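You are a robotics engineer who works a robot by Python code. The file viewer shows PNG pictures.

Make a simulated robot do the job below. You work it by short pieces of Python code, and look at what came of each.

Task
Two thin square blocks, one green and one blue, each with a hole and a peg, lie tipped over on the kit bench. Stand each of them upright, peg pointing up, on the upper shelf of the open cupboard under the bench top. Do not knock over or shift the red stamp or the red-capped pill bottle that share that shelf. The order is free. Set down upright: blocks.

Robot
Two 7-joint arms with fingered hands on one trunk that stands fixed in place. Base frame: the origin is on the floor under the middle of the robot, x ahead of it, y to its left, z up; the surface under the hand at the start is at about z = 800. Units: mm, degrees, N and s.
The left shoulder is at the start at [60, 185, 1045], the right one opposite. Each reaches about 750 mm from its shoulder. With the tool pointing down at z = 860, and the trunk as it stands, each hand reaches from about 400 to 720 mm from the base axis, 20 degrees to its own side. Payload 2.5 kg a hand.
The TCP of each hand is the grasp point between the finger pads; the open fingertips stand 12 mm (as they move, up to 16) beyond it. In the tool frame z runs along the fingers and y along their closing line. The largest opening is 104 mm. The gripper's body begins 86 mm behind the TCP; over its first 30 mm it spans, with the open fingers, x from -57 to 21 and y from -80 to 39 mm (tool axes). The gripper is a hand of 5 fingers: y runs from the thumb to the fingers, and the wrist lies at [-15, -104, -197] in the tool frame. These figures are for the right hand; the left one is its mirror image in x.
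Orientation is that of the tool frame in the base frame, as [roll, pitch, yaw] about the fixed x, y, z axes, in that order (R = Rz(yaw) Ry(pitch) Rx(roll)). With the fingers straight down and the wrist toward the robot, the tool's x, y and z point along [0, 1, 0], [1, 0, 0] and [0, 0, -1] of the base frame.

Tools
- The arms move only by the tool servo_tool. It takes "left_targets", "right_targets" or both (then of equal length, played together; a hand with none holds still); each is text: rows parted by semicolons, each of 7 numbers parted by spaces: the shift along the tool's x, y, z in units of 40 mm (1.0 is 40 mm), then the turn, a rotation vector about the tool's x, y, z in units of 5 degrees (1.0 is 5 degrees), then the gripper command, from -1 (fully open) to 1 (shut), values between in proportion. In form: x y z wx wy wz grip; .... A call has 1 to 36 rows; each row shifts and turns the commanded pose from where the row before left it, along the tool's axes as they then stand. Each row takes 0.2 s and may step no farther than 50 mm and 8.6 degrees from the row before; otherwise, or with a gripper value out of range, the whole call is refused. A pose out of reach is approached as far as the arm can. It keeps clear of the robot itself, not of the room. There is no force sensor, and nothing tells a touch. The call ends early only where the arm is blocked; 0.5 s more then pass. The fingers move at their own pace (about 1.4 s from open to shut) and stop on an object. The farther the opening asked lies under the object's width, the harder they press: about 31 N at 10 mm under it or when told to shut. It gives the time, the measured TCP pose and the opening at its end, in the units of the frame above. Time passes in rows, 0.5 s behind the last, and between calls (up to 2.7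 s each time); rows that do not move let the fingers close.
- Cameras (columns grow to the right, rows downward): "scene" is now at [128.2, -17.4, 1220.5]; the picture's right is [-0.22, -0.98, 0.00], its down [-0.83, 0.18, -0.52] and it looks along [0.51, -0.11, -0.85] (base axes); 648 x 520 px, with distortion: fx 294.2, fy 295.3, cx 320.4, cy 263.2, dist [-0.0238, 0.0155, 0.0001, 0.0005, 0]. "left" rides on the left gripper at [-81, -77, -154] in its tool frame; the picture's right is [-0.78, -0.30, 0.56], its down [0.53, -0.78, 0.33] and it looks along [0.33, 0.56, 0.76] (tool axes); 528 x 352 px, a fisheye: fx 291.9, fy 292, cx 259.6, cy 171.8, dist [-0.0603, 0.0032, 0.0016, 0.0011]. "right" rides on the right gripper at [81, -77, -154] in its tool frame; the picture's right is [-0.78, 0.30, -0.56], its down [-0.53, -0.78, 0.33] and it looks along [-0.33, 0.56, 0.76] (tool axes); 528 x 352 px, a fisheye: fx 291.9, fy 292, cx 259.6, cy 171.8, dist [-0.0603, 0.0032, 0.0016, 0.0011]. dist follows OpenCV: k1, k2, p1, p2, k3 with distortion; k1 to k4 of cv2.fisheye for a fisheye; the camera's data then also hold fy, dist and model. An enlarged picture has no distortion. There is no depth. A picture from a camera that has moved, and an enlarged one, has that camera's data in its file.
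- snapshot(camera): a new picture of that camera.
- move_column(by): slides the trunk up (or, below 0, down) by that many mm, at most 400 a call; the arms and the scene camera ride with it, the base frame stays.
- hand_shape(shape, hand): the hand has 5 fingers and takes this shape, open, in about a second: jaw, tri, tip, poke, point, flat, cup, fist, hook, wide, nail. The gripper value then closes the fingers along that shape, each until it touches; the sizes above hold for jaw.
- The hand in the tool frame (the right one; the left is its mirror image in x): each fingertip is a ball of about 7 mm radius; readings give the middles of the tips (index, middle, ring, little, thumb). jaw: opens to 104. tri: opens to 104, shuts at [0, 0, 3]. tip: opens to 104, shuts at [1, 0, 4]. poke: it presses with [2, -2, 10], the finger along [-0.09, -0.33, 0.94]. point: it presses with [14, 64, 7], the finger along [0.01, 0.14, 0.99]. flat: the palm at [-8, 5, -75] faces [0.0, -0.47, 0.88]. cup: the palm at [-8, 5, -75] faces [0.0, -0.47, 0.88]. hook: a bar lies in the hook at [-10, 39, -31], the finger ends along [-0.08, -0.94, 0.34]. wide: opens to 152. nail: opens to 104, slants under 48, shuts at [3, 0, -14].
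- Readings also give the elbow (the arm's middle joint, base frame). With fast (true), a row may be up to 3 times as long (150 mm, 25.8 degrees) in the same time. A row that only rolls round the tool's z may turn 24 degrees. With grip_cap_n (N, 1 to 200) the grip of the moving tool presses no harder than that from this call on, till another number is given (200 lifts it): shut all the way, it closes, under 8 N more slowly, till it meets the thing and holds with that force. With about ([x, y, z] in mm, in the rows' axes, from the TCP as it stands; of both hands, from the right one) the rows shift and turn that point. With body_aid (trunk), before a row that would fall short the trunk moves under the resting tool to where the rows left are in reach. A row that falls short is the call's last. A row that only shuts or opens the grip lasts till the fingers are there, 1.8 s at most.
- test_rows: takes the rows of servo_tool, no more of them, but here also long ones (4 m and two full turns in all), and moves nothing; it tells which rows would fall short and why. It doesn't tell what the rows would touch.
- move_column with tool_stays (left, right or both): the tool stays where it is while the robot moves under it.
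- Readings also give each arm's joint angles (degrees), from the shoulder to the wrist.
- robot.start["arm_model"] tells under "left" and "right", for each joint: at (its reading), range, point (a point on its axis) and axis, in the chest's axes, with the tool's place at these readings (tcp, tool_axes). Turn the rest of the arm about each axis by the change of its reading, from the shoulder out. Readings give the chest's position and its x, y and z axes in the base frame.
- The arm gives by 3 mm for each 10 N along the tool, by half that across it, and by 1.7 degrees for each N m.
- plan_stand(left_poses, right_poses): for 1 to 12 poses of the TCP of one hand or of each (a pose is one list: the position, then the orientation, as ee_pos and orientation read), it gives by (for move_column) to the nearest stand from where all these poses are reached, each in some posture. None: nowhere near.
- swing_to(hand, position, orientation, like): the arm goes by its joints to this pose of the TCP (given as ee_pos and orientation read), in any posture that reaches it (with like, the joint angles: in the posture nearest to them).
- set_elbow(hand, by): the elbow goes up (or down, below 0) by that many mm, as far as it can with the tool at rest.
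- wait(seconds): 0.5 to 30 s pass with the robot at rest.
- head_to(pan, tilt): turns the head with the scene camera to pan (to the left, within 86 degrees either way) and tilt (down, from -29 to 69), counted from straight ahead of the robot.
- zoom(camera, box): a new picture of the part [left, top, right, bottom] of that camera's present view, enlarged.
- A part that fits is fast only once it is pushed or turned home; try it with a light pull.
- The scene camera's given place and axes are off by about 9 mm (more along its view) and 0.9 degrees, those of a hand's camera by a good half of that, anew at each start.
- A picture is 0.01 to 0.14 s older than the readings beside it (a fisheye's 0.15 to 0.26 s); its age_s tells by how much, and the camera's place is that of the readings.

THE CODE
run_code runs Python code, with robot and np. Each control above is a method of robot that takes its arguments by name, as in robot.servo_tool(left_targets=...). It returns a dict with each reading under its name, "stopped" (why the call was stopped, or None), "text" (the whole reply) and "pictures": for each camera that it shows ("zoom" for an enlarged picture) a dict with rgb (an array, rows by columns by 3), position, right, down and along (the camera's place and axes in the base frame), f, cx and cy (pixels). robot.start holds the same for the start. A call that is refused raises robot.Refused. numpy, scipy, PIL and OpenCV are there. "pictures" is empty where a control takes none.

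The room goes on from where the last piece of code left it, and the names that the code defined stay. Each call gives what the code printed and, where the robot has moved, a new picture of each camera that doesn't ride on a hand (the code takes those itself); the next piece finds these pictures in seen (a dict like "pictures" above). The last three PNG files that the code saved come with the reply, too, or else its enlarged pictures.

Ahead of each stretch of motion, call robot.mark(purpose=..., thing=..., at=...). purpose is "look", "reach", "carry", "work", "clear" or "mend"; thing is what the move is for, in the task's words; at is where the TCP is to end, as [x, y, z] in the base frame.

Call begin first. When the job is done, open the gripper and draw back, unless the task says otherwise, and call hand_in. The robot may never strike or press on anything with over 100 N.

Request:
begin()

```text
The code runs in /workdir/runs/start0.
time: 0.0
left_ee_pos: [508.2, 147.0, 1025.3]
left_orientation: [-179.9, 0.0, 90.0]
left_width: 103.6
left_shape: jaw
left_fingertips: [[-6.1, 58.1, 3.1], [11.2, 59.2, 4.1], [27.7, 59.7, -0.3], [43.3, 56.4, -18.5], [-0.2, -58.1, 1.5]]
left_joint angles: [96.7, 38.3, -59.9, 95.0, 67.1, -101.3, 48.3]
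left_elbow: [279.7, 335.4, 1080.5]
right_ee_pos: [433.7, -302.0, 1005.3]
right_orientation: [-179.9, 0.0, 89.9]
right_width: 103.8
right_shape: jaw
right_fingertips: [[6.4, 58.0, 1.8], [-10.4, 59.3, 3.9], [-28.1, 58.4, -0.6], [-43.4, 57.2, -19.5], [0.5, -58.7, 2.2]]
right_joint angles: [73.9, 66.3, -31.9, 109.4, -105.7, 102.7, -148.9]
right_elbow: [177.7, -429.5, 1027.6]
trunk travel left (down, up): [-600.0, 250.0]
chest position: [3.7, -0.1, 1044.5]
chest axes: [[1.0, -0.0004, -0.0038], [0.0004, 1.0, 0.0008], [0.0038, -0.0008, 1.0]]
head pan, tilt: [-12.5, 58.2]
at 0 s; pictures: scene
```

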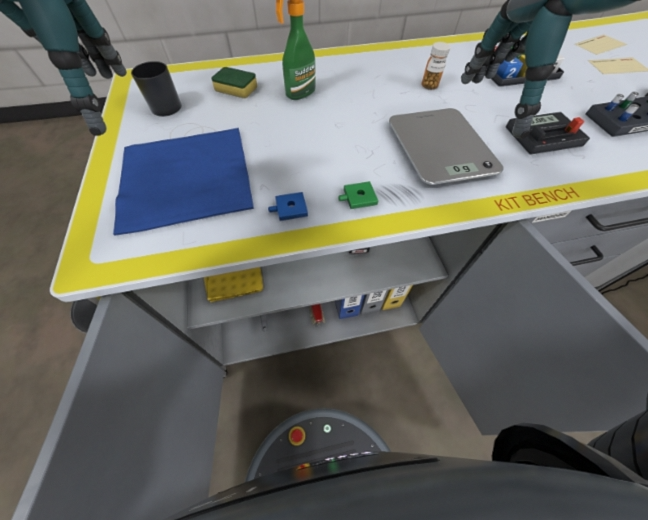

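```python
import json
print(robot.start.keys())
print({k:v for k,v in robot.start.items() if k not in ('pictures','text')})
p=robot.start['pictures']['scene']
print({k:v for k,v in p.items() if k!='rgb'})
z=robot.zoom(camera='scene',box=[250,160,400,240])
print({k:v for k,v in z['pictures']['zoom'].items() if k!='rgb'})
z2=robot.zoom(camera='scene',box=[170,220,470,380])
```

```text
dict_keys(['stopped', 'text', 'time', 'left_ee_pos', 'left_orientation', 'left_width', 'left_shape', 'left_fingertips', 'left_joint angles', 'left_elbow', 'right_ee_pos', 'right_orientation', 'right_width', 'right_shape', 'right_fingertips', 'right_joint angles', 'right_elbow', 'trunk travel left (down, up)', 'chest position', 'chest axes', 'head pan, tilt', 'pictures', 'arm_model'])
{'stopped': None, 'time': 0.0, 'left_ee_pos': [508.2, 147.0, 1025.3], 'left_orientation': [-179.9, 0.0, 90.0], 'left_width': 103.6, 'left_shape': 'jaw', 'left_fingertips': [[-6.1, 58.1, 3.1], [11.2, 59.2, 4.1], [27.7, 59.7, -0.3], [43.3, 56.4, -18.5], [-0.2, -58.1, 1.5]], 'left_joint angles': [96.7, 38.3, -59.9, 95.0, 67.1, -101.3, 48.3], 'left_elbow': [279.7, 335.4, 1080.5], 'right_ee_pos': [433.7, -302.0, 1005.3], 'right_orientation': [-179.9, 0.0, 89.9], 'right_width': 103.8, 'right_shape': 'jaw', 'right_fingertips': [[6.4, 58.0, 1.8], [-10.4, 59.3, 3.9], [-28.1, 58.4, -0.6], [-43.4, 57.2, -19.5], [0.5, -58.7, 2.2]], 'right_joint angles': [73.9, 66.3, -31.9, 109.4, -105.7, 102.7, -148.9], 'right_elbow': [177.7, -429.5, 1027.6], 'trunk travel left (down, up)': [-600.0, 250.0], 'chest position': [3.7, -0.1, 1044.5], 'chest axes': [[1.0, -0.0004, -0.0038], [0.0004, 1.0, 0.0008], [0.0038, -0.0008, 1.0]], 'head pan, tilt': [-12.5, 58.2], 'arm_model': {'left': {'at': [96.74, 38.26, -59.87, 95.04, 67.1, -101.32, 48.25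], 'range': [[-66.0, 170.0], [-23.0, 147.0], [-147.0, 147.0], [2.0, 144.0], [-164.0, 164.0], [-115.0, 115.0], [-172.0, 172.0]], 'point': [[56.1, 125.6, 0.1], [56.1, 185.8, 0.0], [119.2, 236.0, 7.7], [275.9, 339.5, 36.8], [325.0, 291.0, 84.8], [394.5, 164.3, 180.7], [427.8, 164.3, 137.0]], 'axis': [[0.0, -1.0, 0.0008], [-0.121, 0.0008, 0.9927], [-0.7794, -0.6193, -0.0945], [0.4132, -0.3947, -0.8206], [-0.4007, 0.7304, -0.5531], [-0.5925, -0.667, -0.4517], [-0.6066, 0.0005, 0.795]], 'slides': [False, False, False, False, False, False, False], 'tcp': [500.1, 149.2, -15.9], 'tool_axes': [[-0.001, 1.0, -0.0014], [1.0, 0.001, 0.006], [0.006, -0.0014, -1.0]]}, 'right': {'at': [73.93, 66.31, -31.92, 109.37, -105.69, 102.72, -148.91], 'range': [[-66.0, 170.0], [-23.0, 147.0], [-147.0, 147.0], [2.0, 144.0], [-164.0, 164.0], [-115.0, 115.0], [-172.0, 172.0]], 'point': [[56.1, -124.0, 0.3], [56.1, -184.2, 0.3], [87.4, -258.4, -8.5], [174.4, -427.2, -15.4], [229.5, -401.9, 42.6], [321.5, -314.4, 160.8], [354.8, -314.4, 117.1]], 'axis': [[0.0, -1.0, 0.0008], [-0.2732, -0.0007, -0.962], [0.3865, -0.9158, -0.109], [-0.6032, -0.3404, 0.7213], [0.5301, 0.5046, 0.6815], [-0.4106, 0.8559, -0.3144], [0.607, -0.0007, -0.7947]], 'slides': [False, False, False, False, False, False, False], 'tcp': [427.2, -299.6, -35.8], 'tool_axes': [[-0.0002, 1.0, -0.0011], [1.0, 0.0002, 0.0065], [0.0065, -0.0011, -1.0]]}}}
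{'position': array([ 128.2,  -17.4, 1220.5]), 'right': array([-2.170e-01, -9.762e-01,  1.000e-04]), 'down': array([-0.8312,  0.1847, -0.5244]), 'along': array([ 0.5119, -0.1138, -0.8515]), 'f': 294.2, 'cx': 320.4, 'cy': 263.2, 'fy': 295.3, 'dist': array([-0.0238,  0.0155,  0.0001,  0.0005,  0.    ]), 'model': 'radial', 'age_s': 0.031}
{'position': array([ 128.2,  -17.4, 1220.5]), 'right': array([-2.170e-01, -9.762e-01,  1.000e-04]), 'down': array([-0.8312,  0.1847, -0.5244]), 'along': array([ 0.5119, -0.1138, -0.8515]), 'f': 1266.2, 'cx': 304.2, 'cy': 531.5, 'age_s': 0.031}
at 0 s; pictures: 002_zoom.png, 003_zoom.png
```

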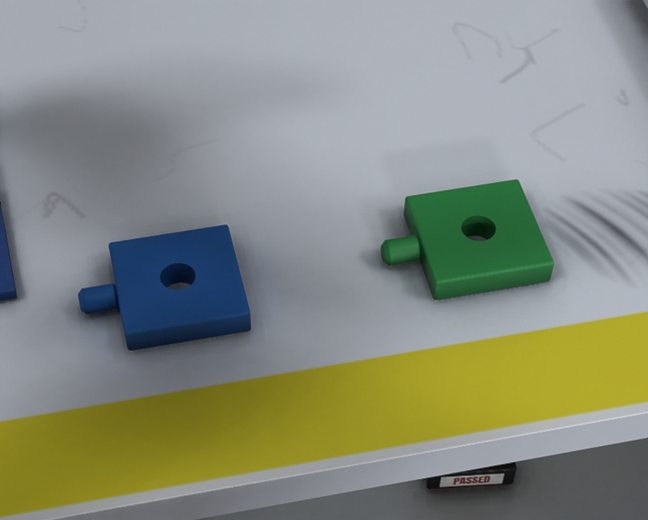

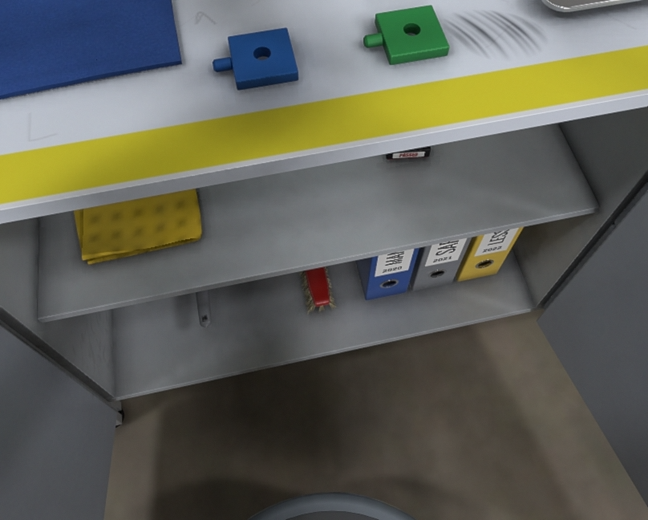

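```python
import cv2
from PIL import Image, ImageDraw
from scipy.spatial.transform import Rotation as Rot
np.set_printoptions(precision=1, suppress=True, linewidth=160)
def ray(p,u,v):
    f=p['f']; fy=p.get('fy',f)
    if 'dist' in p and p.get('dist') is not None:
        K=np.array([[f,0,p['cx']],[0,fy,p['cy']],[0,0,1.]])
        pt=np.array([[[u,v]]],float)
        if p.get('model')=='radial': n=cv2.undistortPoints(pt,K,np.array(p['dist'],float))[0,0]
        else: n=cv2.fisheye.undistortPoints(pt,K,np.array(p['dist'],float)[:4])[0,0]
    else: n=np.array([(u-p['cx'])/f,(v-p['cy'])/fy])
    d=n[0]*np.array(p['right'])+n[1]*np.array(p['down'])+np.array(p['along'])
    return np.array(p['position'],float), d/np.linalg.norm(d)
def hit(p,u,v,val,ax=2):
    o,d=ray(p,u,v); return o+d*(val-o[ax])/d[ax]
def proj(p,X):
    X=np.atleast_2d(np.array(X,float))-np.array(p['position'])
    c=np.stack([X@p['right'],X@p['down'],X@p['along']],1)
    f=p['f']; fy=p.get('fy',f)
    K=np.array([[f,0,p['cx']],[0,fy,p['cy']],[0,0,1.]])
    if p.get('dist') is not None:
        if p.get('model')=='radial': return cv2.projectPoints(c,np.zeros(3),np.zeros(3),K,np.array(p['dist'],float))[0][:,0]
        return cv2.fisheye.projectPoints(c[None],np.zeros(3),np.zeros(3),K,np.array(p['dist'],float)[:4])[0][0]
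    return np.stack([c[:,0]/c[:,2]*f+p['cx'],c[:,1]/c[:,2]*fy+p['cy']],1)
S0=robot.start['pictures']['scene']
Z1=z['pictures']['zoom']; Z2=z2['pictures']['zoom']
zb=robot.zoom(camera='scene',box=[260,180,320,228])['pictures']['zoom']
zg=robot.zoom(camera='scene',box=[330,170,390,218])['pictures']['zoom']
for n,pts in dict(blue=[(109,242),(228,225),(250,316),(126,335)],green=[(404,197),(519,179),(552,265),(433,283)]).items():
    print(n,[hit(Z1,*q,815) for q in pts])
print('bottom', [hit(Z1,*q,800) for q in [(128,350),(250,331),(435,299),(551,281)]])
print('edge',[hit(S0,*q,800) for q in [(52,294),(300,255),(640,192)]])
sl=robot.snapshot(camera='left'); sr=robot.snapshot(camera='right')
SL0=sl['pictures']['left']; SR0=sr['pictures']['right']
Image.fromarray(np.vstack([SL0['rgb'],SR0['rgb']])).save('hands.png')
Image.fromarray(zb['rgb']).save('zb.png');Image.fromarray(zg['rgb']).save('zg.png')
```

```text
blue [array([535.8, -20.5, 815. ]), array([534.6, -73.2, 815. ]), array([480.7, -72.4, 815. ]), array([481.7, -20.1, 815. ])]
green [array([ 534.5, -153.6,  815. ]), array([ 534.3, -207.5,  815. ]), array([ 480.8, -205.5,  815. ]), array([ 481.9, -152.5,  815. ])]
bottom [array([486.4, -19.8, 800. ]), array([485.4, -72.8, 800. ]), array([ 485.7, -155.8,  800. ]), array([ 484.8, -209. ,  800. ])]
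edge [array([417.8, 356.2, 800. ]), array([404.6, -43.1, 800. ]), array([ 404.9, -727.6,  800. ])]
at 0 s; pictures: hands.png, zb.png, zg.png
```

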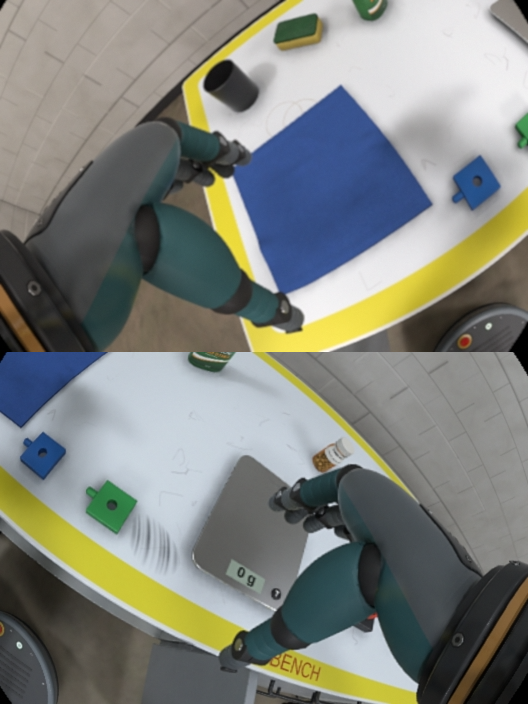

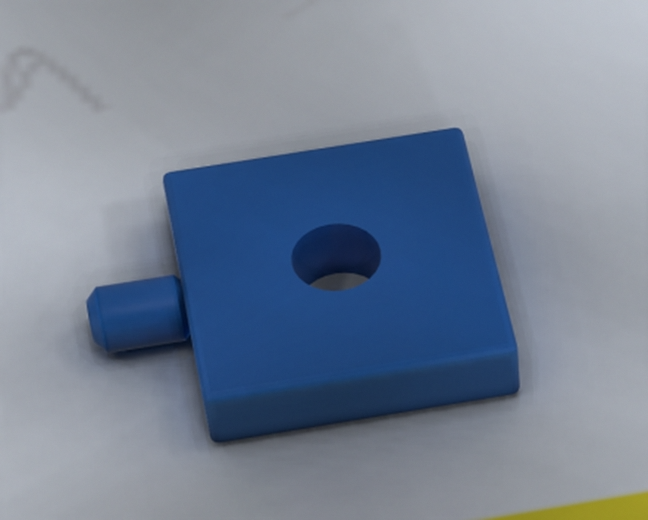

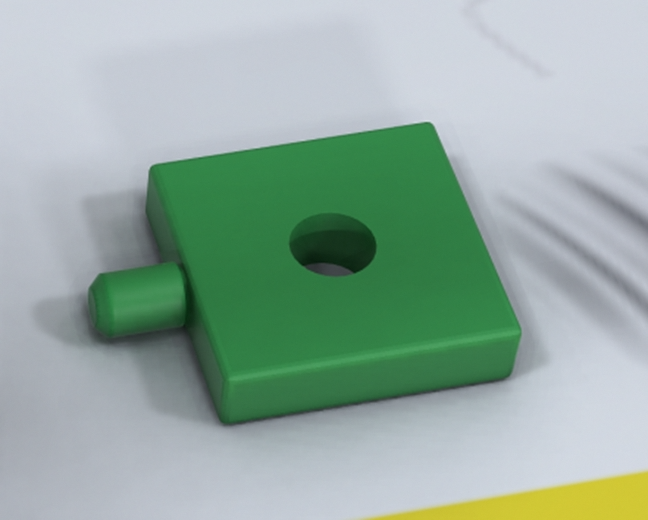

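```python
zr=robot.zoom(camera='right',box=[10,70,160,190])['pictures']['zoom']
zl=robot.zoom(camera='left',box=[428,130,528,230])['pictures']['zoom']
print(zr['rgb'].shape, zl['rgb'].shape)
for q in (zr,zl): print({k:v for k,v in q.items() if k!='rgb'})
```

```text
(528, 528, 3) (528, 528, 3)
{'position': array([ 357.3, -221.5, 1161.4]), 'right': array([ 0.3, -0.8,  0.6]), 'down': array([-0.8, -0.5, -0.3]), 'along': array([ 0.6, -0.3, -0.8]), 'f': 525.6, 'cx': 716.1, 'cy': 385.9, 'age_s': 0.23}
{'position': array([ 430.6,   66.6, 1180.4]), 'right': array([-0.3, -0.8, -0.6]), 'down': array([-0.8,  0.5, -0.3]), 'along': array([ 0.6,  0.3, -0.8]), 'f': 632.2, 'cx': -422.7, 'cy': 233.6, 'age_s': 0.181}
at 0 s; pictures: 008_zoom.png, 009_zoom.png
```

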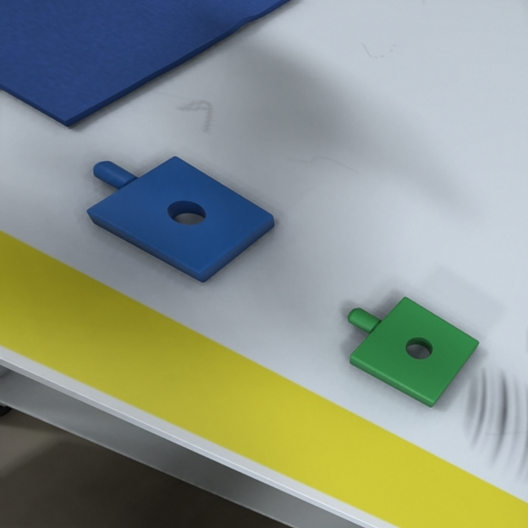

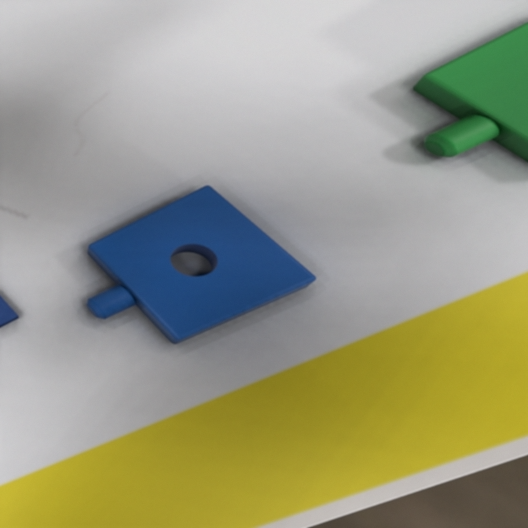

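```python
def tri(obs):
    A=np.zeros((3,3));b=np.zeros(3);rs=[]
    for p,u,v in obs:
        o,d=ray(p,u,v);M=np.eye(3)-np.outer(d,d);A+=M;b+=M@o;rs.append((o,M))
    X=np.linalg.solve(A,b)
    return X,np.array([np.linalg.norm(M@(X-o)) for o,M in rs])
B={'far-left':[(zb,164,174),(zr,175,156),(zl,89,246)],'far-right':[(zb,461,127),(zr,274,216),(zl,208,185)],
'near-right':[(zb,517,346),(zr,205,273),(zl,316,277)],'near-left':[(zb,205,396),(zr,87,209),(zl,175,338)],'hole':[(zb,336,257),(zr,186,212),(zl,194,260)]}
G={'far-left':[(zg,150,166),(zr,405,296),(zl,428,73)],'far-right':[(zg,433,122),(zr,479,341)],
'near-right':[(zg,521,331),(zr,432,401)],'near-left':[(zg,229,379),(zr,350,354)],'hole':[(zg,333,244),(zr,419,348)]}
for D in (B,G):
    for k,o in D.items():
        print(k,tri(o), '| at815', [hit(*q,815)[:2] for q in o], tri(o[1:])[0] if len(o)>2 else '')
print('blue bottom',hit(zb,213,442,800),hit(zb,519,392,800))
print('green bottom',hit(zg,224,424,800),hit(zg,512,377,800))
```

```text
far-left (array([523.6, -19.9, 822.2]), array([3.2, 3.3, 5.4])) | at815 [array([535.3, -20.4]), array([528.9, -18.5]), array([520.8, -18.3])] [524.  -19.2 816.8]
far-right (array([523.9, -71. , 821.9]), array([3.3, 2.9, 5.6])) | at815 [array([535.2, -73.2]), array([529. , -70.3]), array([521.1, -69.4])] [524.4 -70.4 816.4]
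near-right (array([474.5, -71.3, 820.7]), array([2.7, 3.7, 5.8])) | at815 [array([483.1, -72.9]), array([479.2, -71.3]), array([470.3, -69.7])] [474.4 -70.9 815.9]
near-left (array([474.3, -19.5, 821.8]), array([2.6, 3.3, 5.2])) | at815 [array([483.6, -20.1]), array([478.7, -18.1]), array([470.7, -17.9])] [474.2 -18.6 817.1]
hole (array([498.3, -45.2, 823.1]), array([2.7, 3. , 5.2])) | at815 [array([509.6, -46.5]), array([503.7, -43.4]), array([495.5, -44.2])] [498.5 -44.5 818.4]
far-left (array([ 523. , -149.6,  823. ]), array([2.9, 2.2, 4.9])) | at815 [array([ 534.6, -154.3]), array([ 528.8, -149.3]), array([ 521.3, -150. ])] [ 523.5 -149.4  818.6]
far-right (array([ 522.2, -201.3,  827.6]), array([0.5, 0.5])) | at815 [array([ 534.3, -207.4]), array([ 528.8, -200.2])] 
near-right (array([ 472.7, -200.7,  826.7]), array([1., 1.])) | at815 [array([ 481.9, -206.7]), array([ 477.5, -199.2])] 
near-left (array([ 474.9, -151. ,  824.1]), array([0.6, 0.6])) | at815 [array([ 482.2, -154.3]), array([ 478.6, -148.6])] 
hole (array([ 498.4, -176.3,  826.3]), array([0., 0.])) | at815 [array([ 508.9, -180.9]), array([ 503.2, -174.8])] 
blue bottom [486.3 -20.  800. ] [485.9 -73.3 800. ]
green bottom [ 485.3 -155.7  800. ] [ 484.8 -208.6  800. ]
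at 0 s; pictures: none, as the robot has not moved
```

```python
zr2=robot.zoom(camera='right',box=[0,130,230,352])['pictures']['zoom']
zl2=robot.zoom(camera='left',box=[330,200,528,352])['pictures']['zoom']
zs2=robot.zoom(camera='scene',box=[80,180,560,420])['pictures']['zoom']
for X in (420,440,460,480,500):
    print(X,'shelf edge',[hit(Z2,*q,X,0) for q in [(39,320),(597,210)]],'floor',[hit(Z2,*q,X,0) for q in [(118,398),(535,308)]])
```

```text
420 shelf edge [array([420. , 235.5, 558.5]), array([ 420. , -422. ,  546.9])] floor [array([420. , 248.5, 204.6]), array([ 420. , -448.6,  192. ])]
440 shelf edge [array([440. , 252.9, 513.1]), array([ 440. , -449.7,  500.7])] floor [array([440. , 266.8, 134.9]), array([ 440. , -478.2,  121.5])]
460 shelf edge [array([460. , 270.2, 467.8]), array([ 460. , -477.4,  454.5])] floor [array([460. , 285. ,  65.3]), array([ 460. , -507.7,   51. ])]
480 shelf edge [array([480. , 287.5, 422.4]), array([ 480. , -505.2,  408.4])] floor [array([480. , 303.2,  -4.3]), array([ 480. , -537.3,  -19.4])]
500 shelf edge [array([500. , 304.9, 377. ]), array([ 500. , -532.9,  362.2])] floor [array([500. , 321.4, -74. ]), array([ 500. , -566.9,  -89.9])]
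at 0 s; pictures: 010_zoom.png, 011_zoom.png, 012_zoom.png
```

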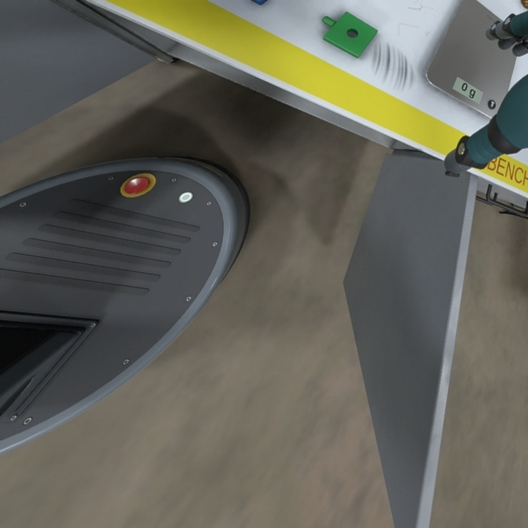

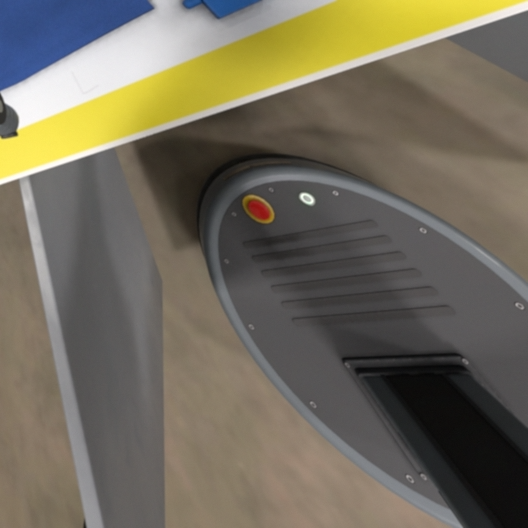

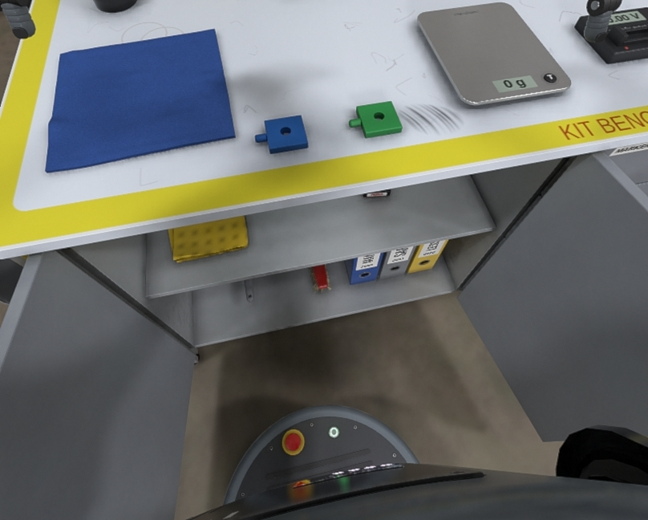

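```python
print('R door free bottom',tri([(zs2,543,441),(zr2,344,283)]))
print('R door hinge bottom',tri([(zs2,459,298),(zr2,386,155)]))
print('L door hinge bottom',tri([(zs2,196,362),(zr2,172,63)]))
print('R door hinge bottom z0',hit(zs2,459,298,10),hit(zr2,386,155,10))
print('bench edge r',[hit(zr2,*q,800) for q in [(90,0),(300,97),(440,158)]])
print('bench edge l',[hit(zl2,*q,800) for q in [(0,180),(260,95),(520,10)]])
print('bench edge s',[hit(zs2,*q,800) for q in [(0,247),(300,197),(640,134)]])
for Z in (760,770,780):
  print('door top R',Z,hit(zr2,478,178,Z),hit(zr2,433,527,Z),hit(zs2,607,153,Z),'L',hit(zl2,20,180,Z),hit(zl2,88,527,Z),hit(zs2,30,258,Z),hit(zs2,0,340,Z))
zs3=robot.zoom(camera='scene',box=[390,190,570,340])['pictures']['zoom']
zs4=robot.zoom(camera='scene',box=[80,260,260,400])['pictures']['zoom']
zr3=robot.zoom(camera='right',box=[20,200,220,340])['pictures']['zoom']
```

```text
R door free bottom (array([  39.7, -532. ,  122.9]), array([3.3, 3.3]))
R door hinge bottom (array([ 409.2, -459.1,  155.8]), array([4.9, 4.9]))
L door hinge bottom (array([432.7, 303.9,  -3.7]), array([0.8, 0.8]))
R door hinge bottom z0 [ 444.2 -524.    10. ] [ 420.5 -489.2   10. ]
bench edge r [array([403.1,  25.4, 800. ]), array([ 400. , -173.3,  800. ]), array([ 401.4, -385.4,  800. ])]
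bench edge l [array([398.2, 307.1, 800. ]), array([397. ,  -1.3, 800. ]), array([ 396.3, -169.2,  800. ])]
bench edge s [array([414.7, 313.8, 800. ]), array([407.5, -46.8, 800. ]), array([ 408.2, -539.6,  800. ])]
door top R 760 [ 401.5 -491.7  760. ] [  60.8 -556.5  760. ] [ 411.8 -516.7  760. ] L [387.6 299.7 760. ] [128.  345.4 760. ] [416.9 304.6 760. ] [315.7 321.  760. ]
door top R 770 [ 400.4 -484.9  770. ] [  68.2 -548.1  770. ] [ 405.7 -505.8  770. ] L [388.6 294.2 770. ] [135.2 338.8 770. ] [410.6 297.7 770. ] [311.6 313.7 770. ]
door top R 780 [ 399.3 -478.2  780. ] [  75.5 -539.8  780. ] [ 399.5 -495.   780. ] L [389.6 288.6 780. ] [142.4 332.2 780. ] [404.4 290.7 780. ] [307.6 306.3 780. ]
at 0 s; pictures: 013_zoom.png, 014_zoom.png, 015_zoom.png
```

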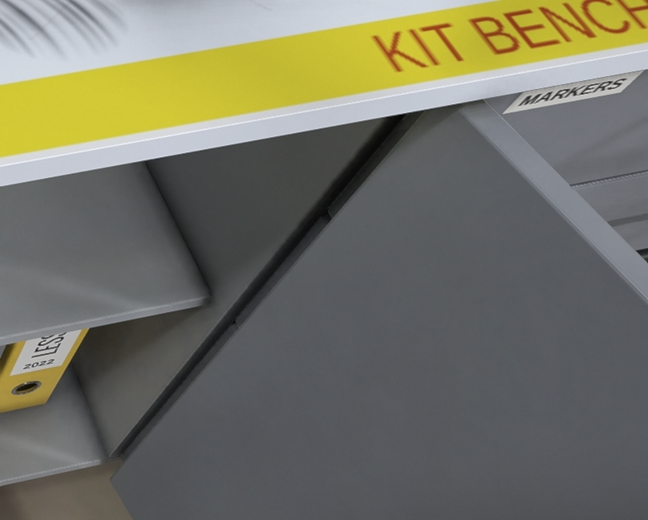

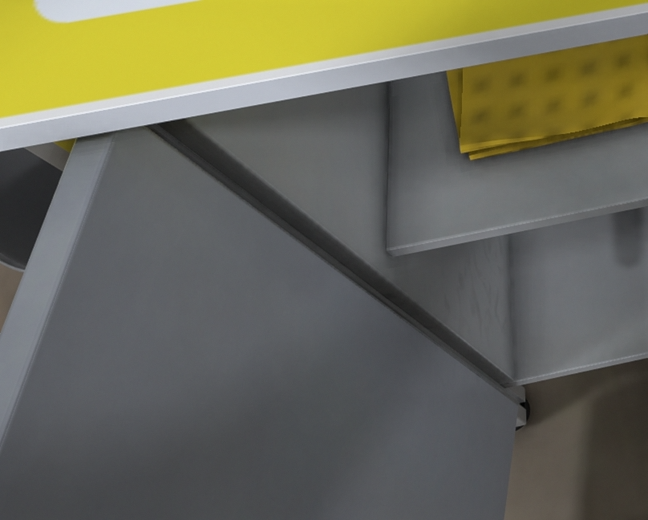

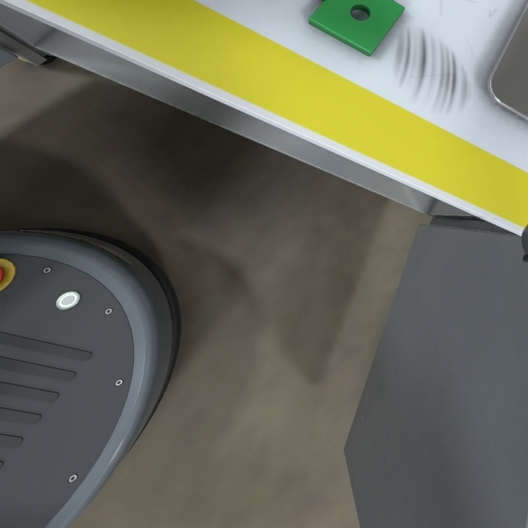

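```python
from scipy.optimize import least_squares
AM=robot.start['arm_model']
def fk(hand,q,chest):
    m=AM[hand]; R=np.eye(3); t=np.zeros(3); pts=[]
    for i in range(7):
        a=np.array(m['axis'][i]);a=a/np.linalg.norm(a); p=np.array(m['point'][i])
        pts.append(R@p+t+chest)
        Ri=Rot.from_rotvec(a*np.radians(q[i]-m['at'][i])).as_matrix()
        t=R@(p-Ri@p)+t; R=R@Ri
    return R@np.array(m['tcp'])+t+chest, R@np.array(m['tool_axes']).T, np.array(pts)
CH0=np.array(robot.start['chest position'])
P,R,pts=fk('right',AM['right']['at'],CH0); print(P,R.round(3),pts)
def ik(hand,P,R,chest,q0,w=0.02):
    rg=np.array(AM[hand]['range'])
    def f(q):
        p,r,_=fk(hand,q,chest)
        return np.r_[p-P,Rot.from_matrix(r@R.T).as_rotvec()*300,w*(q-q0)]
    s=least_squares(f,np.clip(q0,rg[:,0]+2.1,rg[:,1]-2.1),bounds=(rg[:,0]+2,rg[:,1]-2))
    return s.x,np.linalg.norm(s.fun[:6])
def Rg(a,yaw=0):
    a=np.radians(a)
    x=np.array([0,np.cos(a),-np.sin(a)]);zz=np.array([0,-np.sin(a),-np.cos(a)])
    return Rot.from_euler('z',yaw,degrees=True).as_matrix()@np.stack([x,np.cross(zz,x),zz],1)
def Rp(a,yaw):
    a=np.radians(a)
    x=np.array([np.sin(a),0,np.cos(a)]);zz=np.array([np.cos(a),0,-np.sin(a)])
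    return Rot.from_euler('z',yaw,degrees=True).as_matrix()@np.stack([x,np.cross(zz,x),zz],1)
def rpy(R): return Rot.from_matrix(R).as_euler('xyz',degrees=True)
q0=np.array(AM['right']['at'])
for dz in (0,-100,-150,-200,-250):
    ch=CH0+[0,0,dz]
    for a in (25,):
        for nm,P,R in [('green',[500,-167,812],Rg(a)),('blue',[500,-37,812],Rg(a)),('blue up',[480,-37,870],Rg(a)),('pl30',[520,-270,515],Rp(a,30)),('pl45',[520,-30,515],Rp(a,45)),('pl70',[510,-30,515],Rp(a,70))]:
            q,e=ik('right',np.array(P),R,ch,q0); pts=fk('right',q,ch)[2]
            print(dz,a,nm,q,'err %.1f'%e,'elb',pts[3],'wr',pts[5])
print('stamp',[hit(Z2,*q,480) for q in [(387,159),(430,156)]],'cloth',[hit(Z2,*q,480) for q in [(86,264),(202,240)]])
```

```text
[ 430.9 -299.7 1008.7] [[-0.  1.  0.]
 [ 1.  0. -0.]
 [-0.  0. -1.]] [[  59.8 -124.1 1044.8]
 [  59.8 -184.3 1044.8]
 [  91.1 -258.5 1036. ]
 [ 178.1 -427.3 1029.1]
 [ 233.2 -402.  1087.1]
 [ 325.2 -314.5 1205.3]
 [ 358.5 -314.5 1161.6]]
0 25 green [  64.4   33.6  -68.1  105.4 -153.3  102.1 -132.4] err 0.0 elb [ 275.5 -318.2  950.8] wr [395.6 -97.2 997.1]
0 25 blue [  71.     9.1  -76.7   89.  -153.1  107.3 -123.1] err 0.0 elb [ 316.6 -207.9  962.4] wr [395.6  32.8 997.1]
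0 25 blue up [  81.9   10.6  -78.8   95.3 -140.7  113.  -118.3] err 0.0 elb [ 326.8 -214.5 1011.9] wr [ 375.6   32.8 1055.1]
0 25 pl30 [  25.1   12.9  -48.7    9.4 -122.8  -38.  -104.7] err 2.9 elb [ 185.7 -230.3  809.6] wr [ 306.6 -271.4  588. ]
0 25 pl45 [  26.1   -7.3  -48.2    9.  -122.8  -37.6 -124.1] err 7.8 elb [ 189.6 -135.3  812.4] wr [312.7 -88.3 593.2]
0 25 pl70 [  31.1    2.1  -75.9    8.9 -142.   -37.6  -89.7] err 14.8 elb [ 204.5 -175.2  816.2] wr [ 341.3 -165.9  600.3]
-100 25 green [  78.1   32.3  -63.9  105.2 -141.8  111.4 -136.9] err 0.0 elb [ 294.4 -313.4  905.3] wr [395.6 -97.2 997.1]
-100 25 blue [  86.6    8.8  -75.    88.8 -138.8  113.  -124.6] err 0.0 elb [ 329.5 -206.4  935.2] wr [395.6  32.8 997.1]
-100 25 blue up [ 101.2   10.   -80.5   90.3 -122.6  113.  -119.8] err 0.0 elb [ 323.1 -211.7 1001.6] wr [ 375.6   32.8 1055.1]
-100 25 pl30 [  -0.8    4.8   12.9   73.1 -123.     5.4 -159. ] err 0.0 elb [  76.4 -211.5  676. ] wr [ 307.5 -272.1  584.8]
-100 25 pl45 [  34.2   21.6  -88.4   70.4  -46.4  -52.1 -170. ] err 0.1 elb [ 206.3 -265.4  732.1] wr [315.3 -87.1 584.7]
-100 25 pl70 [  20.7   25.   -54.9   66.2 -113.8   -8.1 -134.5] err 0.0 elb [ 160.5 -283.8  714.1] wr [ 348.6 -168.2  584.8]
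-150 25 green [  88.2   31.9  -65.9  102.  -133.9  113.  -137.5] err 0.0 elb [ 298.8 -311.5  896.6] wr [395.6 -97.2 997.1]
-150 25 blue [  96.2    8.4  -76.4   85.5 -130.1  113.  -125.4] err 0.0 elb [ 327.5 -204.4  929.9] wr [395.6  32.8 997.1]
-150 25 blue up [ 109.3    8.8  -80.3   84.6 -116.6  113.  -123.8] err 0.0 elb [ 313.  -206.   988.2] wr [ 375.6   32.8 1055.1]
-150 25 pl30 [  -0.7   -4.4   23.9   87.7 -143.1   20.4 -149.3] err 0.0 elb [  75.6 -171.9  624.9] wr [ 307.5 -272.1  584.8]
-150 25 pl45 [  48.9   26.5 -104.2   85.3  -31.7  -63.  -170. ] err 0.0 elb [ 245.7 -287.7  727.3] wr [315.3 -87.1 584.7]
-150 25 pl70 [   6.5   14.   -21.5   81.5 -123.6   17.1 -149.2] err 0.0 elb [ 109.2 -242.8  635.2] wr [ 348.6 -168.3  584.8]
-200 25 green [  98.9   31.   -69.4   96.7 -126.1  113.  -138.8] err 0.0 elb [ 296.6 -307.4  890.2] wr [395.6 -97.2 997.1]
-200 25 blue [ 104.6    7.2  -76.8   80.1 -123.7  113.  -128.6] err 0.0 elb [ 319.9 -198.5  918.6] wr [395.6  32.8 997.1]
-200 25 blue up [ 116.7    6.7  -80.3   76.5 -112.1  113.  -129.5] err 0.0 elb [ 299.3 -196.2  970.5] wr [ 375.6   32.8 1055.1]
-200 25 pl30 [  -0.4   -6.7   25.3   99.6 -154.8   30.8 -138.9] err 0.0 elb [  77.1 -161.5  575.6] wr [ 307.5 -272.2  584.8]
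-200 25 pl45 [  -4.5  -21.     4.    95.  -162.    21.2 -145.3] err 22.1 elb [ 61.  -89.1 591.4] wr [ 315.1 -106.4  568.4]
-200 25 pl70 [   4.6   11.7  -15.5   93.5 -138.    28.4 -136.8] err 0.0 elb [ 101.5 -234.3  582.1] wr [ 348.6 -168.3  584.8]
-250 25 green [ 108.3   28.9  -71.9   89.4 -120.4  113.  -142.3] err 0.0 elb [ 290.6 -298.2  878.8] wr [395.6 -97.2 997.1]
-250 25 blue [ 112.2    5.   -76.7   72.1 -119.3  113.  -133.8] err 0.0 elb [ 308.3 -188.1  902.3] wr [395.6  32.8 997.1]
-250 25 blue up [ 123.6    3.3  -80.4   65.5 -109.4  113.  -137. ] err 0.0 elb [ 282.9 -180.3  948.2] wr [ 375.6   32.8 1055.1]
-250 25 pl30 [   1.    -6.4   24.6  109.4 -162.    41.  -130.6] err 0.0 elb [  83.9 -162.8  526. ] wr [ 307.5 -272.2  584.8]
-250 25 pl45 [  -4.2  -21.     4.1  104.1 -162.    30.2 -144. ] err 38.0 elb [ 62.2 -89.1 541.4] wr [ 315.5 -121.   557.3]
-250 25 pl70 [   6.1   12.7  -14.6  103.3 -145.7   37.7 -126.1] err 0.0 elb [ 108.  -238.8  534.1] wr [ 348.6 -168.3  584.8]
stamp [array([ 589.1, -209.3,  480. ]), array([ 580.9, -270. ,  480. ])] cloth [array([517.4, 208.2, 480. ]), array([519.3,  59.8, 480. ])]
at 0 s; pictures: none, as the robot has not moved
```

```python
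poses=[list(map(float,list(P)+list(rpy(R)))) for P,R in [([500,-167,812],Rg(25)),([500,-37,812],Rg(25)),([480,-37,870],Rg(25)),([520,-200,515],Rp(25,30)),([520,-70,515],Rp(25,30)),([380,-200,560],Rp(25,30))]]
print(poses)
print(robot.plan_stand(right_poses=poses))
for dz in (-120,-150):
  ch=CH0+[0,0,dz]
  for yaw in (0,15,30,45):
    for y in (-60,-160,-330):
        q,e=ik('right',np.array([520,y,515]),Rp(25,yaw),ch,np.array([20,25,-50,70,-110,0,-130.])); pts=fk('right',q,ch)[2]
        print(dz,yaw,y,q,'err %.1f'%e,'elb',pts[3],'wr',pts[5])
```

```text
[[500.0, -167.0, 812.0, 180.0, 25.00000000000002, 90.0], [500.0, -37.0, 812.0, 180.0, 25.00000000000002, 90.0], [480.0, -37.0, 870.0, 180.0, 25.00000000000002, 90.0], [520.0, -200.0, 515.0, 180.0, -65.0, 29.999999999999993], [520.0, -70.0, 515.0, 180.0, -65.0, 29.999999999999993], [380.0, -200.0, 560.0, 180.0, -65.0, 29.999999999999993]]
{'stopped': None, 'text': 'by: -200.0', 'by': -200.0, 'pictures': {}}
-120 0 -60 [  33.1   -4.3  -77.6   49.4  -33.3  -90.1 -170. ] err 0.0 elb [ 210.6 -144.9  703.5] wr [334.9  44.4 584.7]
-120 0 -160 [  32.5   16.3  -79.    68.7  -29.5  -89.  -170. ] err 0.0 elb [ 206.1 -241.4  704.3] wr [334.9 -55.6 584.7]
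-120 0 -330 [  22.8   39.   -62.7   75.6  -33.8  -68.6 -170. ] err 0.0 elb [ 154.7 -340.6  725.2] wr [ 334.9 -225.6  584.7]
-120 15 -60 [  36.8    9.7  -90.3   66.9  -28.7  -84.7 -170. ] err 0.0 elb [ 221.9 -210.3  709.6] wr [314.2  -7.  584.7]
-120 15 -160 [  33.1   27.5  -84.3   78.6  -32.7  -77.4 -170. ] err 0.0 elb [ 197.8 -291.6  718.1] wr [ 314.2 -107.   584.7]
-120 15 -330 [  14.5   44.6  -52.8   77.4  -44.8  -48.6 -170. ] err 0.0 elb [ 123.  -362.8  731.4] wr [ 314.2 -277.   584.7]
-120 30 -60 [  39.    20.5  -95.    76.1  -32.8  -72.3 -170. ] err 0.0 elb [ 222.8 -260.3  722.5] wr [307.5 -62.1 584.7]
-120 30 -160 [  30.8   36.5  -82.1   82.4  -41.2  -59.9 -170. ] err 0.0 elb [ 180.  -329.3  730.3] wr [ 307.5 -162.1  584.7]
-120 30 -330 [   8.3   46.5  -41.    73.   -65.   -25.7 -159.9] err 0.0 elb [ 103.6 -371.3  734.1] wr [ 307.5 -332.1  584.7]
-120 45 -60 [  37.9   29.2  -91.9   79.   -42.6  -53.6 -170. ] err 0.0 elb [ 210.8 -298.7  731.4] wr [ 315.3 -117.1  584.7]
-120 45 -160 [  21.4   40.8  -65.2   80.5  -56.7  -34.3 -170. ] err 0.0 elb [ 147.1 -347.1  727. ] wr [ 315.3 -217.1  584.7]
-120 45 -330 [  17.7   51.7  -54.    61.8 -114.8  -20.9 -105.7] err 0.0 elb [ 126.4 -386.3  757.3] wr [ 315.3 -387.   584.8]
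-150 0 -60 [  39.8    0.4  -87.2   60.6  -21.7  -98.4 -170. ] err 0.0 elb [ 234.2 -166.5  688.6] wr [334.9  44.4 584.7]
-150 0 -160 [  38.7   20.2  -85.8   77.7  -22.   -95.5 -170. ] err 0.0 elb [ 224.5 -259.1  693.4] wr [334.9 -55.6 584.7]
-150 0 -330 [  29.    44.9  -70.9   84.1  -26.6  -74.2 -170. ] err 0.0 elb [ 165.4 -361.6  719.6] wr [ 334.9 -225.6  584.7]
-150 15 -60 [  43.5   12.6  -96.6   75.9  -21.   -91.  -170. ] err 0.0 elb [ 243.1 -224.2  699.7] wr [314.2  -7.  584.7]
-150 15 -160 [  40.2   31.1  -91.5   87.   -25.9  -83.2 -170. ] err 0.0 elb [ 216.  -306.8  710.7] wr [ 314.2 -107.   584.7]
-150 15 -330 [  21.1   51.9  -63.    85.9  -36.5  -54.8 -170. ] err 0.0 elb [ 134.  -385.9  730.1] wr [ 314.2 -277.1  584.7]
-150 30 -60 [  46.4   23.  -101.8   84.6  -25.8  -78.  -170. ] err 0.0 elb [ 243.3 -271.9  716.1] wr [307.5 -62.1 584.7]
-150 30 -160 [  39.4   40.6  -91.5   90.7  -34.   -65.7 -170. ] err 0.0 elb [ 198.5 -344.8  726.7] wr [ 307.5 -162.1  584.7]
-150 30 -330 [  12.5   54.7  -49.9   81.6  -52.6  -31.4 -164.2] err 0.0 elb [ 109.4 -395.9  733.4] wr [ 307.5 -332.1  584.7]
-150 45 -60 [  -3.5  -17.5    5.1   87.4 -162.    15.4 -143.1] err 0.0 elb [  65.  -105.1  636. ] wr [ 315.3 -117.1  584.8]
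-150 45 -160 [  32.1   47.1  -79.5   88.8  -46.8  -41.8 -170. ] err 0.0 elb [ 168.9 -368.8  729.5] wr [ 315.3 -217.1  584.7]
-150 45 -330 [  12.5   55.3  -44.9   71.3 -108.1  -15.  -114.7] err 0.0 elb [ 110.1 -398.4  737. ] wr [ 315.3 -387.1  584.8]
at 0 s; pictures: scene
```

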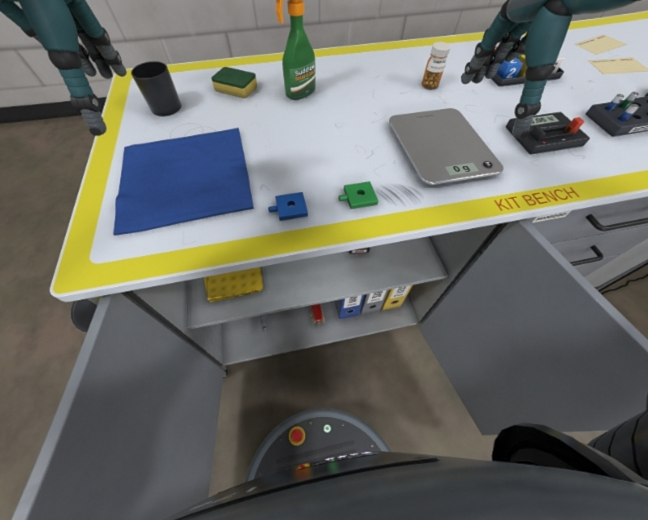

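```python
def pl(P,R): return list(map(float,list(P)+list(rpy(R))))
for nm,P,R in [('g',[500,-167,812],Rg(25)),('b',[500,-37,812],Rg(25)),('bup',[480,-37,870],Rg(25)),('edge',[320,-120,830],Rg(-20)),('edge2',[320,-120,720],Rg(-65)),('low',[380,-80,580],Rp(25,75)),
   ('p45',[515,0,512],Rp(25,45)),('p60',[515,0,512],Rp(25,60)),('p75',[515,0,512],Rp(25,75)),('p60b',[515,-110,512],Rp(25,60)),('p45b',[515,-110,512],Rp(25,45))]:
    print(nm,robot.plan_stand(right_poses=[pl(P,R)])['text'])
    for dz in (-150,-200):
        ch=CH0+[0,0,dz]
        q,e=ik('right',np.array(P),R,ch,np.array([20,35,-50,70,-120,0,-130.]) if P[2]<800 else np.array([80,35,-60,100,-130,100,-130.])); pts=fk('right',q,ch)[2]
        print('   ',dz,q,'err %.1f'%e,'elb',pts[3],'wr',pts[5])
qL=np.array(AM['left']['at'])
PL,RL,_=fk('left',qL,CH0)
for dz in (-100,-150,-200):
    q,e=ik('left',PL,RL,CH0+[0,0,dz],qL); print(dz,q,e,fk('left',q,CH0+[0,0,dz])[2][3])
print('cup',hit(S0,166,110,800),'scale',[hit(S0,*q,815) for q in [(428,185),(502,170),(390,117)]])
```

```text
g by: 0.0
    -150 [  88.9   32.2  -66.9  102.  -133.2  112.5 -136.9] err 0.0 elb [ 298.2 -312.5  899.2] wr [395.6 -97.2 997.1]
    -200 [  98.9   31.   -69.4   96.7 -126.1  113.  -138.8] err 0.0 elb [ 296.6 -307.4  890.2] wr [395.6 -97.2 997.1]
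b by: 0.0
    -150 [  96.2    8.4  -76.4   85.5 -130.1  113.  -125.4] err 0.0 elb [ 327.5 -204.4  929.9] wr [395.6  32.8 997.1]
    -200 [ 104.6    7.1  -76.8   80.  -123.7  113.  -128.6] err 0.0 elb [ 319.9 -198.5  918.6] wr [395.6  32.8 997.1]
bup by: 0.0
    -150 [ 109.3    8.8  -80.3   84.6 -116.6  113.  -123.8] err 0.0 elb [ 313.  -206.   988.2] wr [ 375.6   32.8 1055.1]
    -200 [ 116.7    6.7  -80.3   76.5 -112.1  113.  -129.5] err 0.0 elb [ 299.3 -196.2  970.5] wr [ 375.6   32.8 1055.1]
edge by: 100.0
    -150 [ 79.2  62.8 -37.8 142.  -91.   95.1 -98.4] err 11.7 elb [ 194.8 -418.8  885.9] wr [ 227.7 -202.5 1018.3]
    -200 [ 87.9  57.4 -34.5 137.5 -84.7 103.1 -95.9] err 0.0 elb [ 215.1 -405.8  856.4] wr [ 215.6 -201.5 1010.3]
edge2 by: 0.0
    -150 [  14.5  100.9  -52.5  138.6 -118.7  -12.5 -100.4] err 0.0 elb [  62.6 -452.4  932.3] wr [ 215.6 -305.1  789.8]
    -200 [  10.6  112.5  -40.8  142.  -119.9  -16.3  -87.2] err 3.7 elb [  57.5 -438.7  937.4] wr [ 219.1 -307.7  788.6]
low by: -100.0
    -150 [ -19.2   39.8  -17.5  118.6 -135.    15.5 -122.9] err 0.0 elb [   9.2 -352.5  688.8] wr [ 231.2 -231.8  649.8]
    -200 [  66.5   69.5 -118.7  128.6  -51.7  -36.3 -170. ] err 0.1 elb [ 157.9 -431.1  792.3] wr [ 231.2 -231.8  649.7]
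p45 by: -200.0
    -150 [  -3.5  -21.     1.1   80.8 -162.     7.6 -145.6] err 16.0 elb [ 65.5 -88.1 641.8] wr [310.3 -70.9 569.6]
    -200 [  -5.4  -21.     0.4   91.9 -162.    16.4 -144.8] err 32.7 elb [ 57.1 -87.9 591.9] wr [310.4 -85.6 557.2]
p60 by: -200.0
    -150 [   1.5   -2.4  -13.5   82.3 -158.6   15.6 -130.4] err 0.0 elb [  87.5 -168.8  626. ] wr [ 332.  -108.1  581.8]
    -200 [  -0.3   -7.6   -8.5   94.4 -162.    27.9 -132.8] err 0.0 elb [  79.1 -145.8  577.6] wr [ 332.  -108.1  581.8]
p75 by: -200.0
    -150 [  18.3   22.2  -43.2   75.7 -127.     6.9 -130. ] err 0.0 elb [ 154.8 -274.   657.7] wr [ 366.2 -151.8  581.8]
    -200 [  14.8   21.5  -33.9   88.1 -140.2   19.6 -120.2] err 0.0 elb [ 142.1 -273.2  602.7] wr [ 366.2 -151.8  581.8]
p60b by: -200.0
    -150 [  27.    43.5  -68.6   84.3  -59.2  -22.3 -170. ] err 0.0 elb [ 161.7 -356.8  712.8] wr [ 332.  -218.1  581.7]
    -200 [   1.    22.1  -14.7   96.4 -147.4   21.7 -117.3] err 0.0 elb [  84.5 -281.3  593.3] wr [ 332.  -218.1  581.8]
p45b by: -200.0
    -150 [  -4.8   -4.8    1.5   89.4 -161.    15.9 -130.8] err 0.0 elb [  58.2 -162.4  625. ] wr [ 310.3 -167.1  581.8]
    -200 [  -5.1  -12.     6.9  101.4 -162.    28.4 -136.8] err 0.0 elb [  57.1 -130.9  579.4] wr [ 310.3 -167.1  581.8]
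-100 [ 111.3   29.2  -58.5   75.3   69.7 -108.5   39. ] 0.006331150178350951 [ 282.8  302.8 1043.7]
-150 [ 119.5   23.   -59.    60.6   69.1 -110.2   31.9] 0.01335711297930621 [ 276.3  275.8 1029.8]
-200 [ 129.3   13.7  -60.8   37.8   67.  -109.4   20.7] 0.03741840713496072 [ 259.1  232.7 1021.6]
cup [902.3 206.2 800. ] scale [array([ 500.2, -314.2,  815. ]), array([ 508., -479.,  815.]), array([ 728.7, -318.2,  815. ])]
at 0 s; pictures: scene
```

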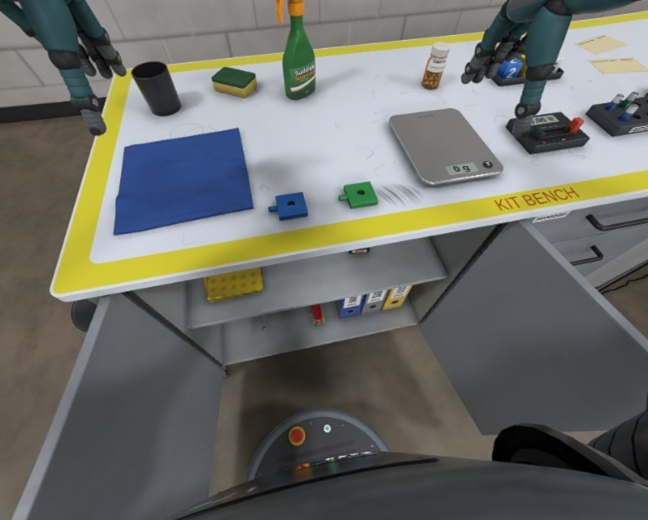

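```python
from scipy.interpolate import PchipInterpolator
from scipy.spatial.transform import Slerp
ST=robot.start
def cur(hand='right',s=None):
    s=s or ST
    return np.array(s[hand+'_ee_pos'],float), Rot.from_euler('xyz',s[hand+'_orientation'],degrees=True).as_matrix()
def gv(w): return float(np.clip(1-2*w/104.,-1,1))
def torows(P0,R0,seq):
    out=[]
    for P,R,g in seq:
        d=R0.T@(np.array(P)-P0)/40; w=np.degrees(Rot.from_matrix(R0.T@R).as_rotvec())/5
        out.append(' '.join('%.4f'%v for v in [*d,*w,g])); P0,R0=np.array(P,float),R
    return '; '.join(out)
def path(P0,R0,g0,wps,step=40,ang=7.5,ease=(True,True)):
    # wps: (P,R,g); smooth through the way points, evenly paced, eased at the ends
    Ps=np.array([P0]+[w[0] for w in wps],float); Rs=Rot.from_matrix([R0]+[w[1] for w in wps]); gs=[g0]+[w[2] for w in wps]
    dt=[max(np.linalg.norm(Ps[i+1]-Ps[i])/step,np.degrees((Rs[i].inv()*Rs[i+1]).magnitude())/ang,0.05) for i in range(len(wps))]
    T=np.r_[0,np.cumsum(dt)]
    f=PchipInterpolator(T,Ps); sl=Slerp(T,Rs)
    n=int(np.ceil(T[-1]))+sum(ease)
    while True:
        w=np.ones(n)
        if n>2:
            if ease[0]: w[0]=.5
            if ease[1]: w[-1]=.35; w[-2]=.75
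        t=np.minimum(np.cumsum(w)/w.sum()*T[-1],T[-1])
        seq=[(f(x),sl(x).as_matrix(),float(np.interp(x,T,gs))) for x in t]
        pp=[P0]+[s[0] for s in seq]; rr=[R0]+[s[1] for s in seq]
        if max(np.linalg.norm(pp[i+1]-pp[i]) for i in range(n))<49 and max(np.degrees(Rot.from_matrix(rr[i].T@rr[i+1]).magnitude()) for i in range(n))<8.4: return seq
        n+=1
def test(wps,dz=0,hand='right'):
    P0,R0=cur(hand)
    r=robot.test_rows(**{hand+'_targets':torows(P0,R0,[(np.array(P,float)+[0,0,-dz],R,-1) for P,R in wps])})
    return r['text']
a=25
def route(yb,yp,yaw,ye=-80,xe=330):
    return [([500,yb,860],Rg(a)),([500,yb,812],Rg(a)),([490,yb,850],Rg(a-10)),([400,ye,860],Rg(-30)),([xe,ye,820],Rg(a-90)),([xe,ye,700],Rg(a-90)),([370,ye,590],Rp(a,80)),([515,yp,535],Rp(a,yaw)),([515,yp,512],Rp(a,yaw))]
for dz in (-120,-160,-200):
    print(dz,test(route(-37,-20,60,ye=-30),dz)); print()
```

```text
-120 right hand would fall short: row 5, 6, 7 (row 5: joint 4 at its end (1 is at the shoulder); short by 38.0 mm and 16.0 degrees; another posture of the arm reaches the last pose; with body_aid the robot looks for a place from which the rows are in reach)
right fingertips at the last pose, as now bent (base frame): [[568.0, -43.0, 637.0], [566.0, -49.0, 621.0], [560.0, -58.0, 608.0], [547.0, -77.0, 602.0], [465.0, 13.0, 632.0]]

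-160 right hand would fall short: row 5, 6, 7 (row 5: joint 4 at its end (1 is at the shoulder); short by 30.0 mm and 13.0 degrees; another posture of the arm reaches the last pose; with body_aid the robot looks for a place from which the rows are in reach)
right fingertips at the last pose, as now bent (base frame): [[568.0, -43.0, 677.0], [566.0, -49.0, 661.0], [560.0, -58.0, 648.0], [547.0, -77.0, 642.0], [465.0, 13.0, 672.0]]

-200 right hand would fall short: row 5, 6, 7, 8 (row 5: joint 4 at its end (1 is at the shoulder); short by 20.0 mm and 8.0 degrees; another posture of the arm reaches the last pose; with body_aid the robot looks for a place from which the rows are in reach)
right fingertips at the last pose, as now bent (base frame): [[568.0, -43.0, 717.0], [565.0, -49.0, 701.0], [560.0, -58.0, 688.0], [547.0, -77.0, 682.0], [465.0, 13.0, 712.0]]
at 0 s; pictures: scene
```

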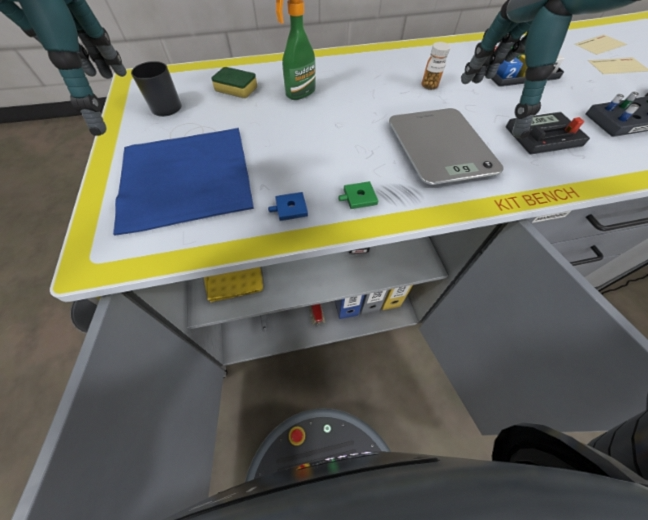

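```python
def test(wps,dz=0,hand='right'):
    P0,R0=cur(hand)
    r=robot.test_rows(**{hand+'_targets':torows(P0,R0,[(np.array(P,float)+[0,0,-dz],R,-1) for P,R in wps])})
    return r['text'].split('\n')[0]
for dz in (-120,-160,-200):
  for ye in (-120,-170,-220):
    print(dz,ye,test(route(-37,-40,60,ye=ye),dz))
P0,R0=cur(); print(robot.test_rows(right_targets='0 0 0 0 0 0 -1').keys())
```

```text
-120 -120 every row is in reach
-120 -170 right hand would fall short: row 6, 7, 8, 9 (row 6: joint 3, 7 at its end (1 is at the shoulder); short by 38.0 mm and 0.0 degrees; another posture of the arm reaches the last pose; with body_aid the robot looks for a place from which the rows are in reach)
-120 -220 right hand would fall short: row 7, 8, 9 (row 7: joint 2, 3, 7 at its end (1 is at the shoulder); short by 112.0 mm and 10.0 degrees; another posture of the arm reaches the last pose; with body_aid the robot looks for a place from which the rows are in reach)
-160 -120 every row is in reach
-160 -170 right hand would fall short: row 7, 8, 9 (row 7: joint 3, 7 at its end (1 is at the shoulder); short by 115.0 mm and 10.0 degrees; another posture of the arm reaches the last pose; with body_aid the robot looks for a place from which the rows are in reach)
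-160 -220 right hand would fall short: row 7, 8, 9 (row 7: joint 2, 3 at its end (1 is at the shoulder); short by 78.0 mm and 6.0 degrees; another posture of the arm reaches the last pose; with body_aid the robot looks for a place from which the rows are in reach)
-200 -120 every row is in reach
-200 -170 right hand would fall short: row 7, 8, 9 (row 7: joint 3, 7 at its end (1 is at the shoulder); short by 69.0 mm and 5.0 degrees; another posture of the arm reaches the last pose; with body_aid the robot looks for a place from which the rows are in reach)
-200 -220 right hand would fall short: row 7, 8, 9 (row 7: joint 3, 7 at its end (1 is at the shoulder); short by 60.0 mm and 5.0 degrees; another posture of the arm reaches the last pose; with body_aid the robot looks for a place from which the rows are in reach)
dict_keys(['stopped', 'text', 'every row is in reach', 'right fingertips at the last pose, as now bent (base frame)', 'pictures'])
at 0 s; pictures: scene
```

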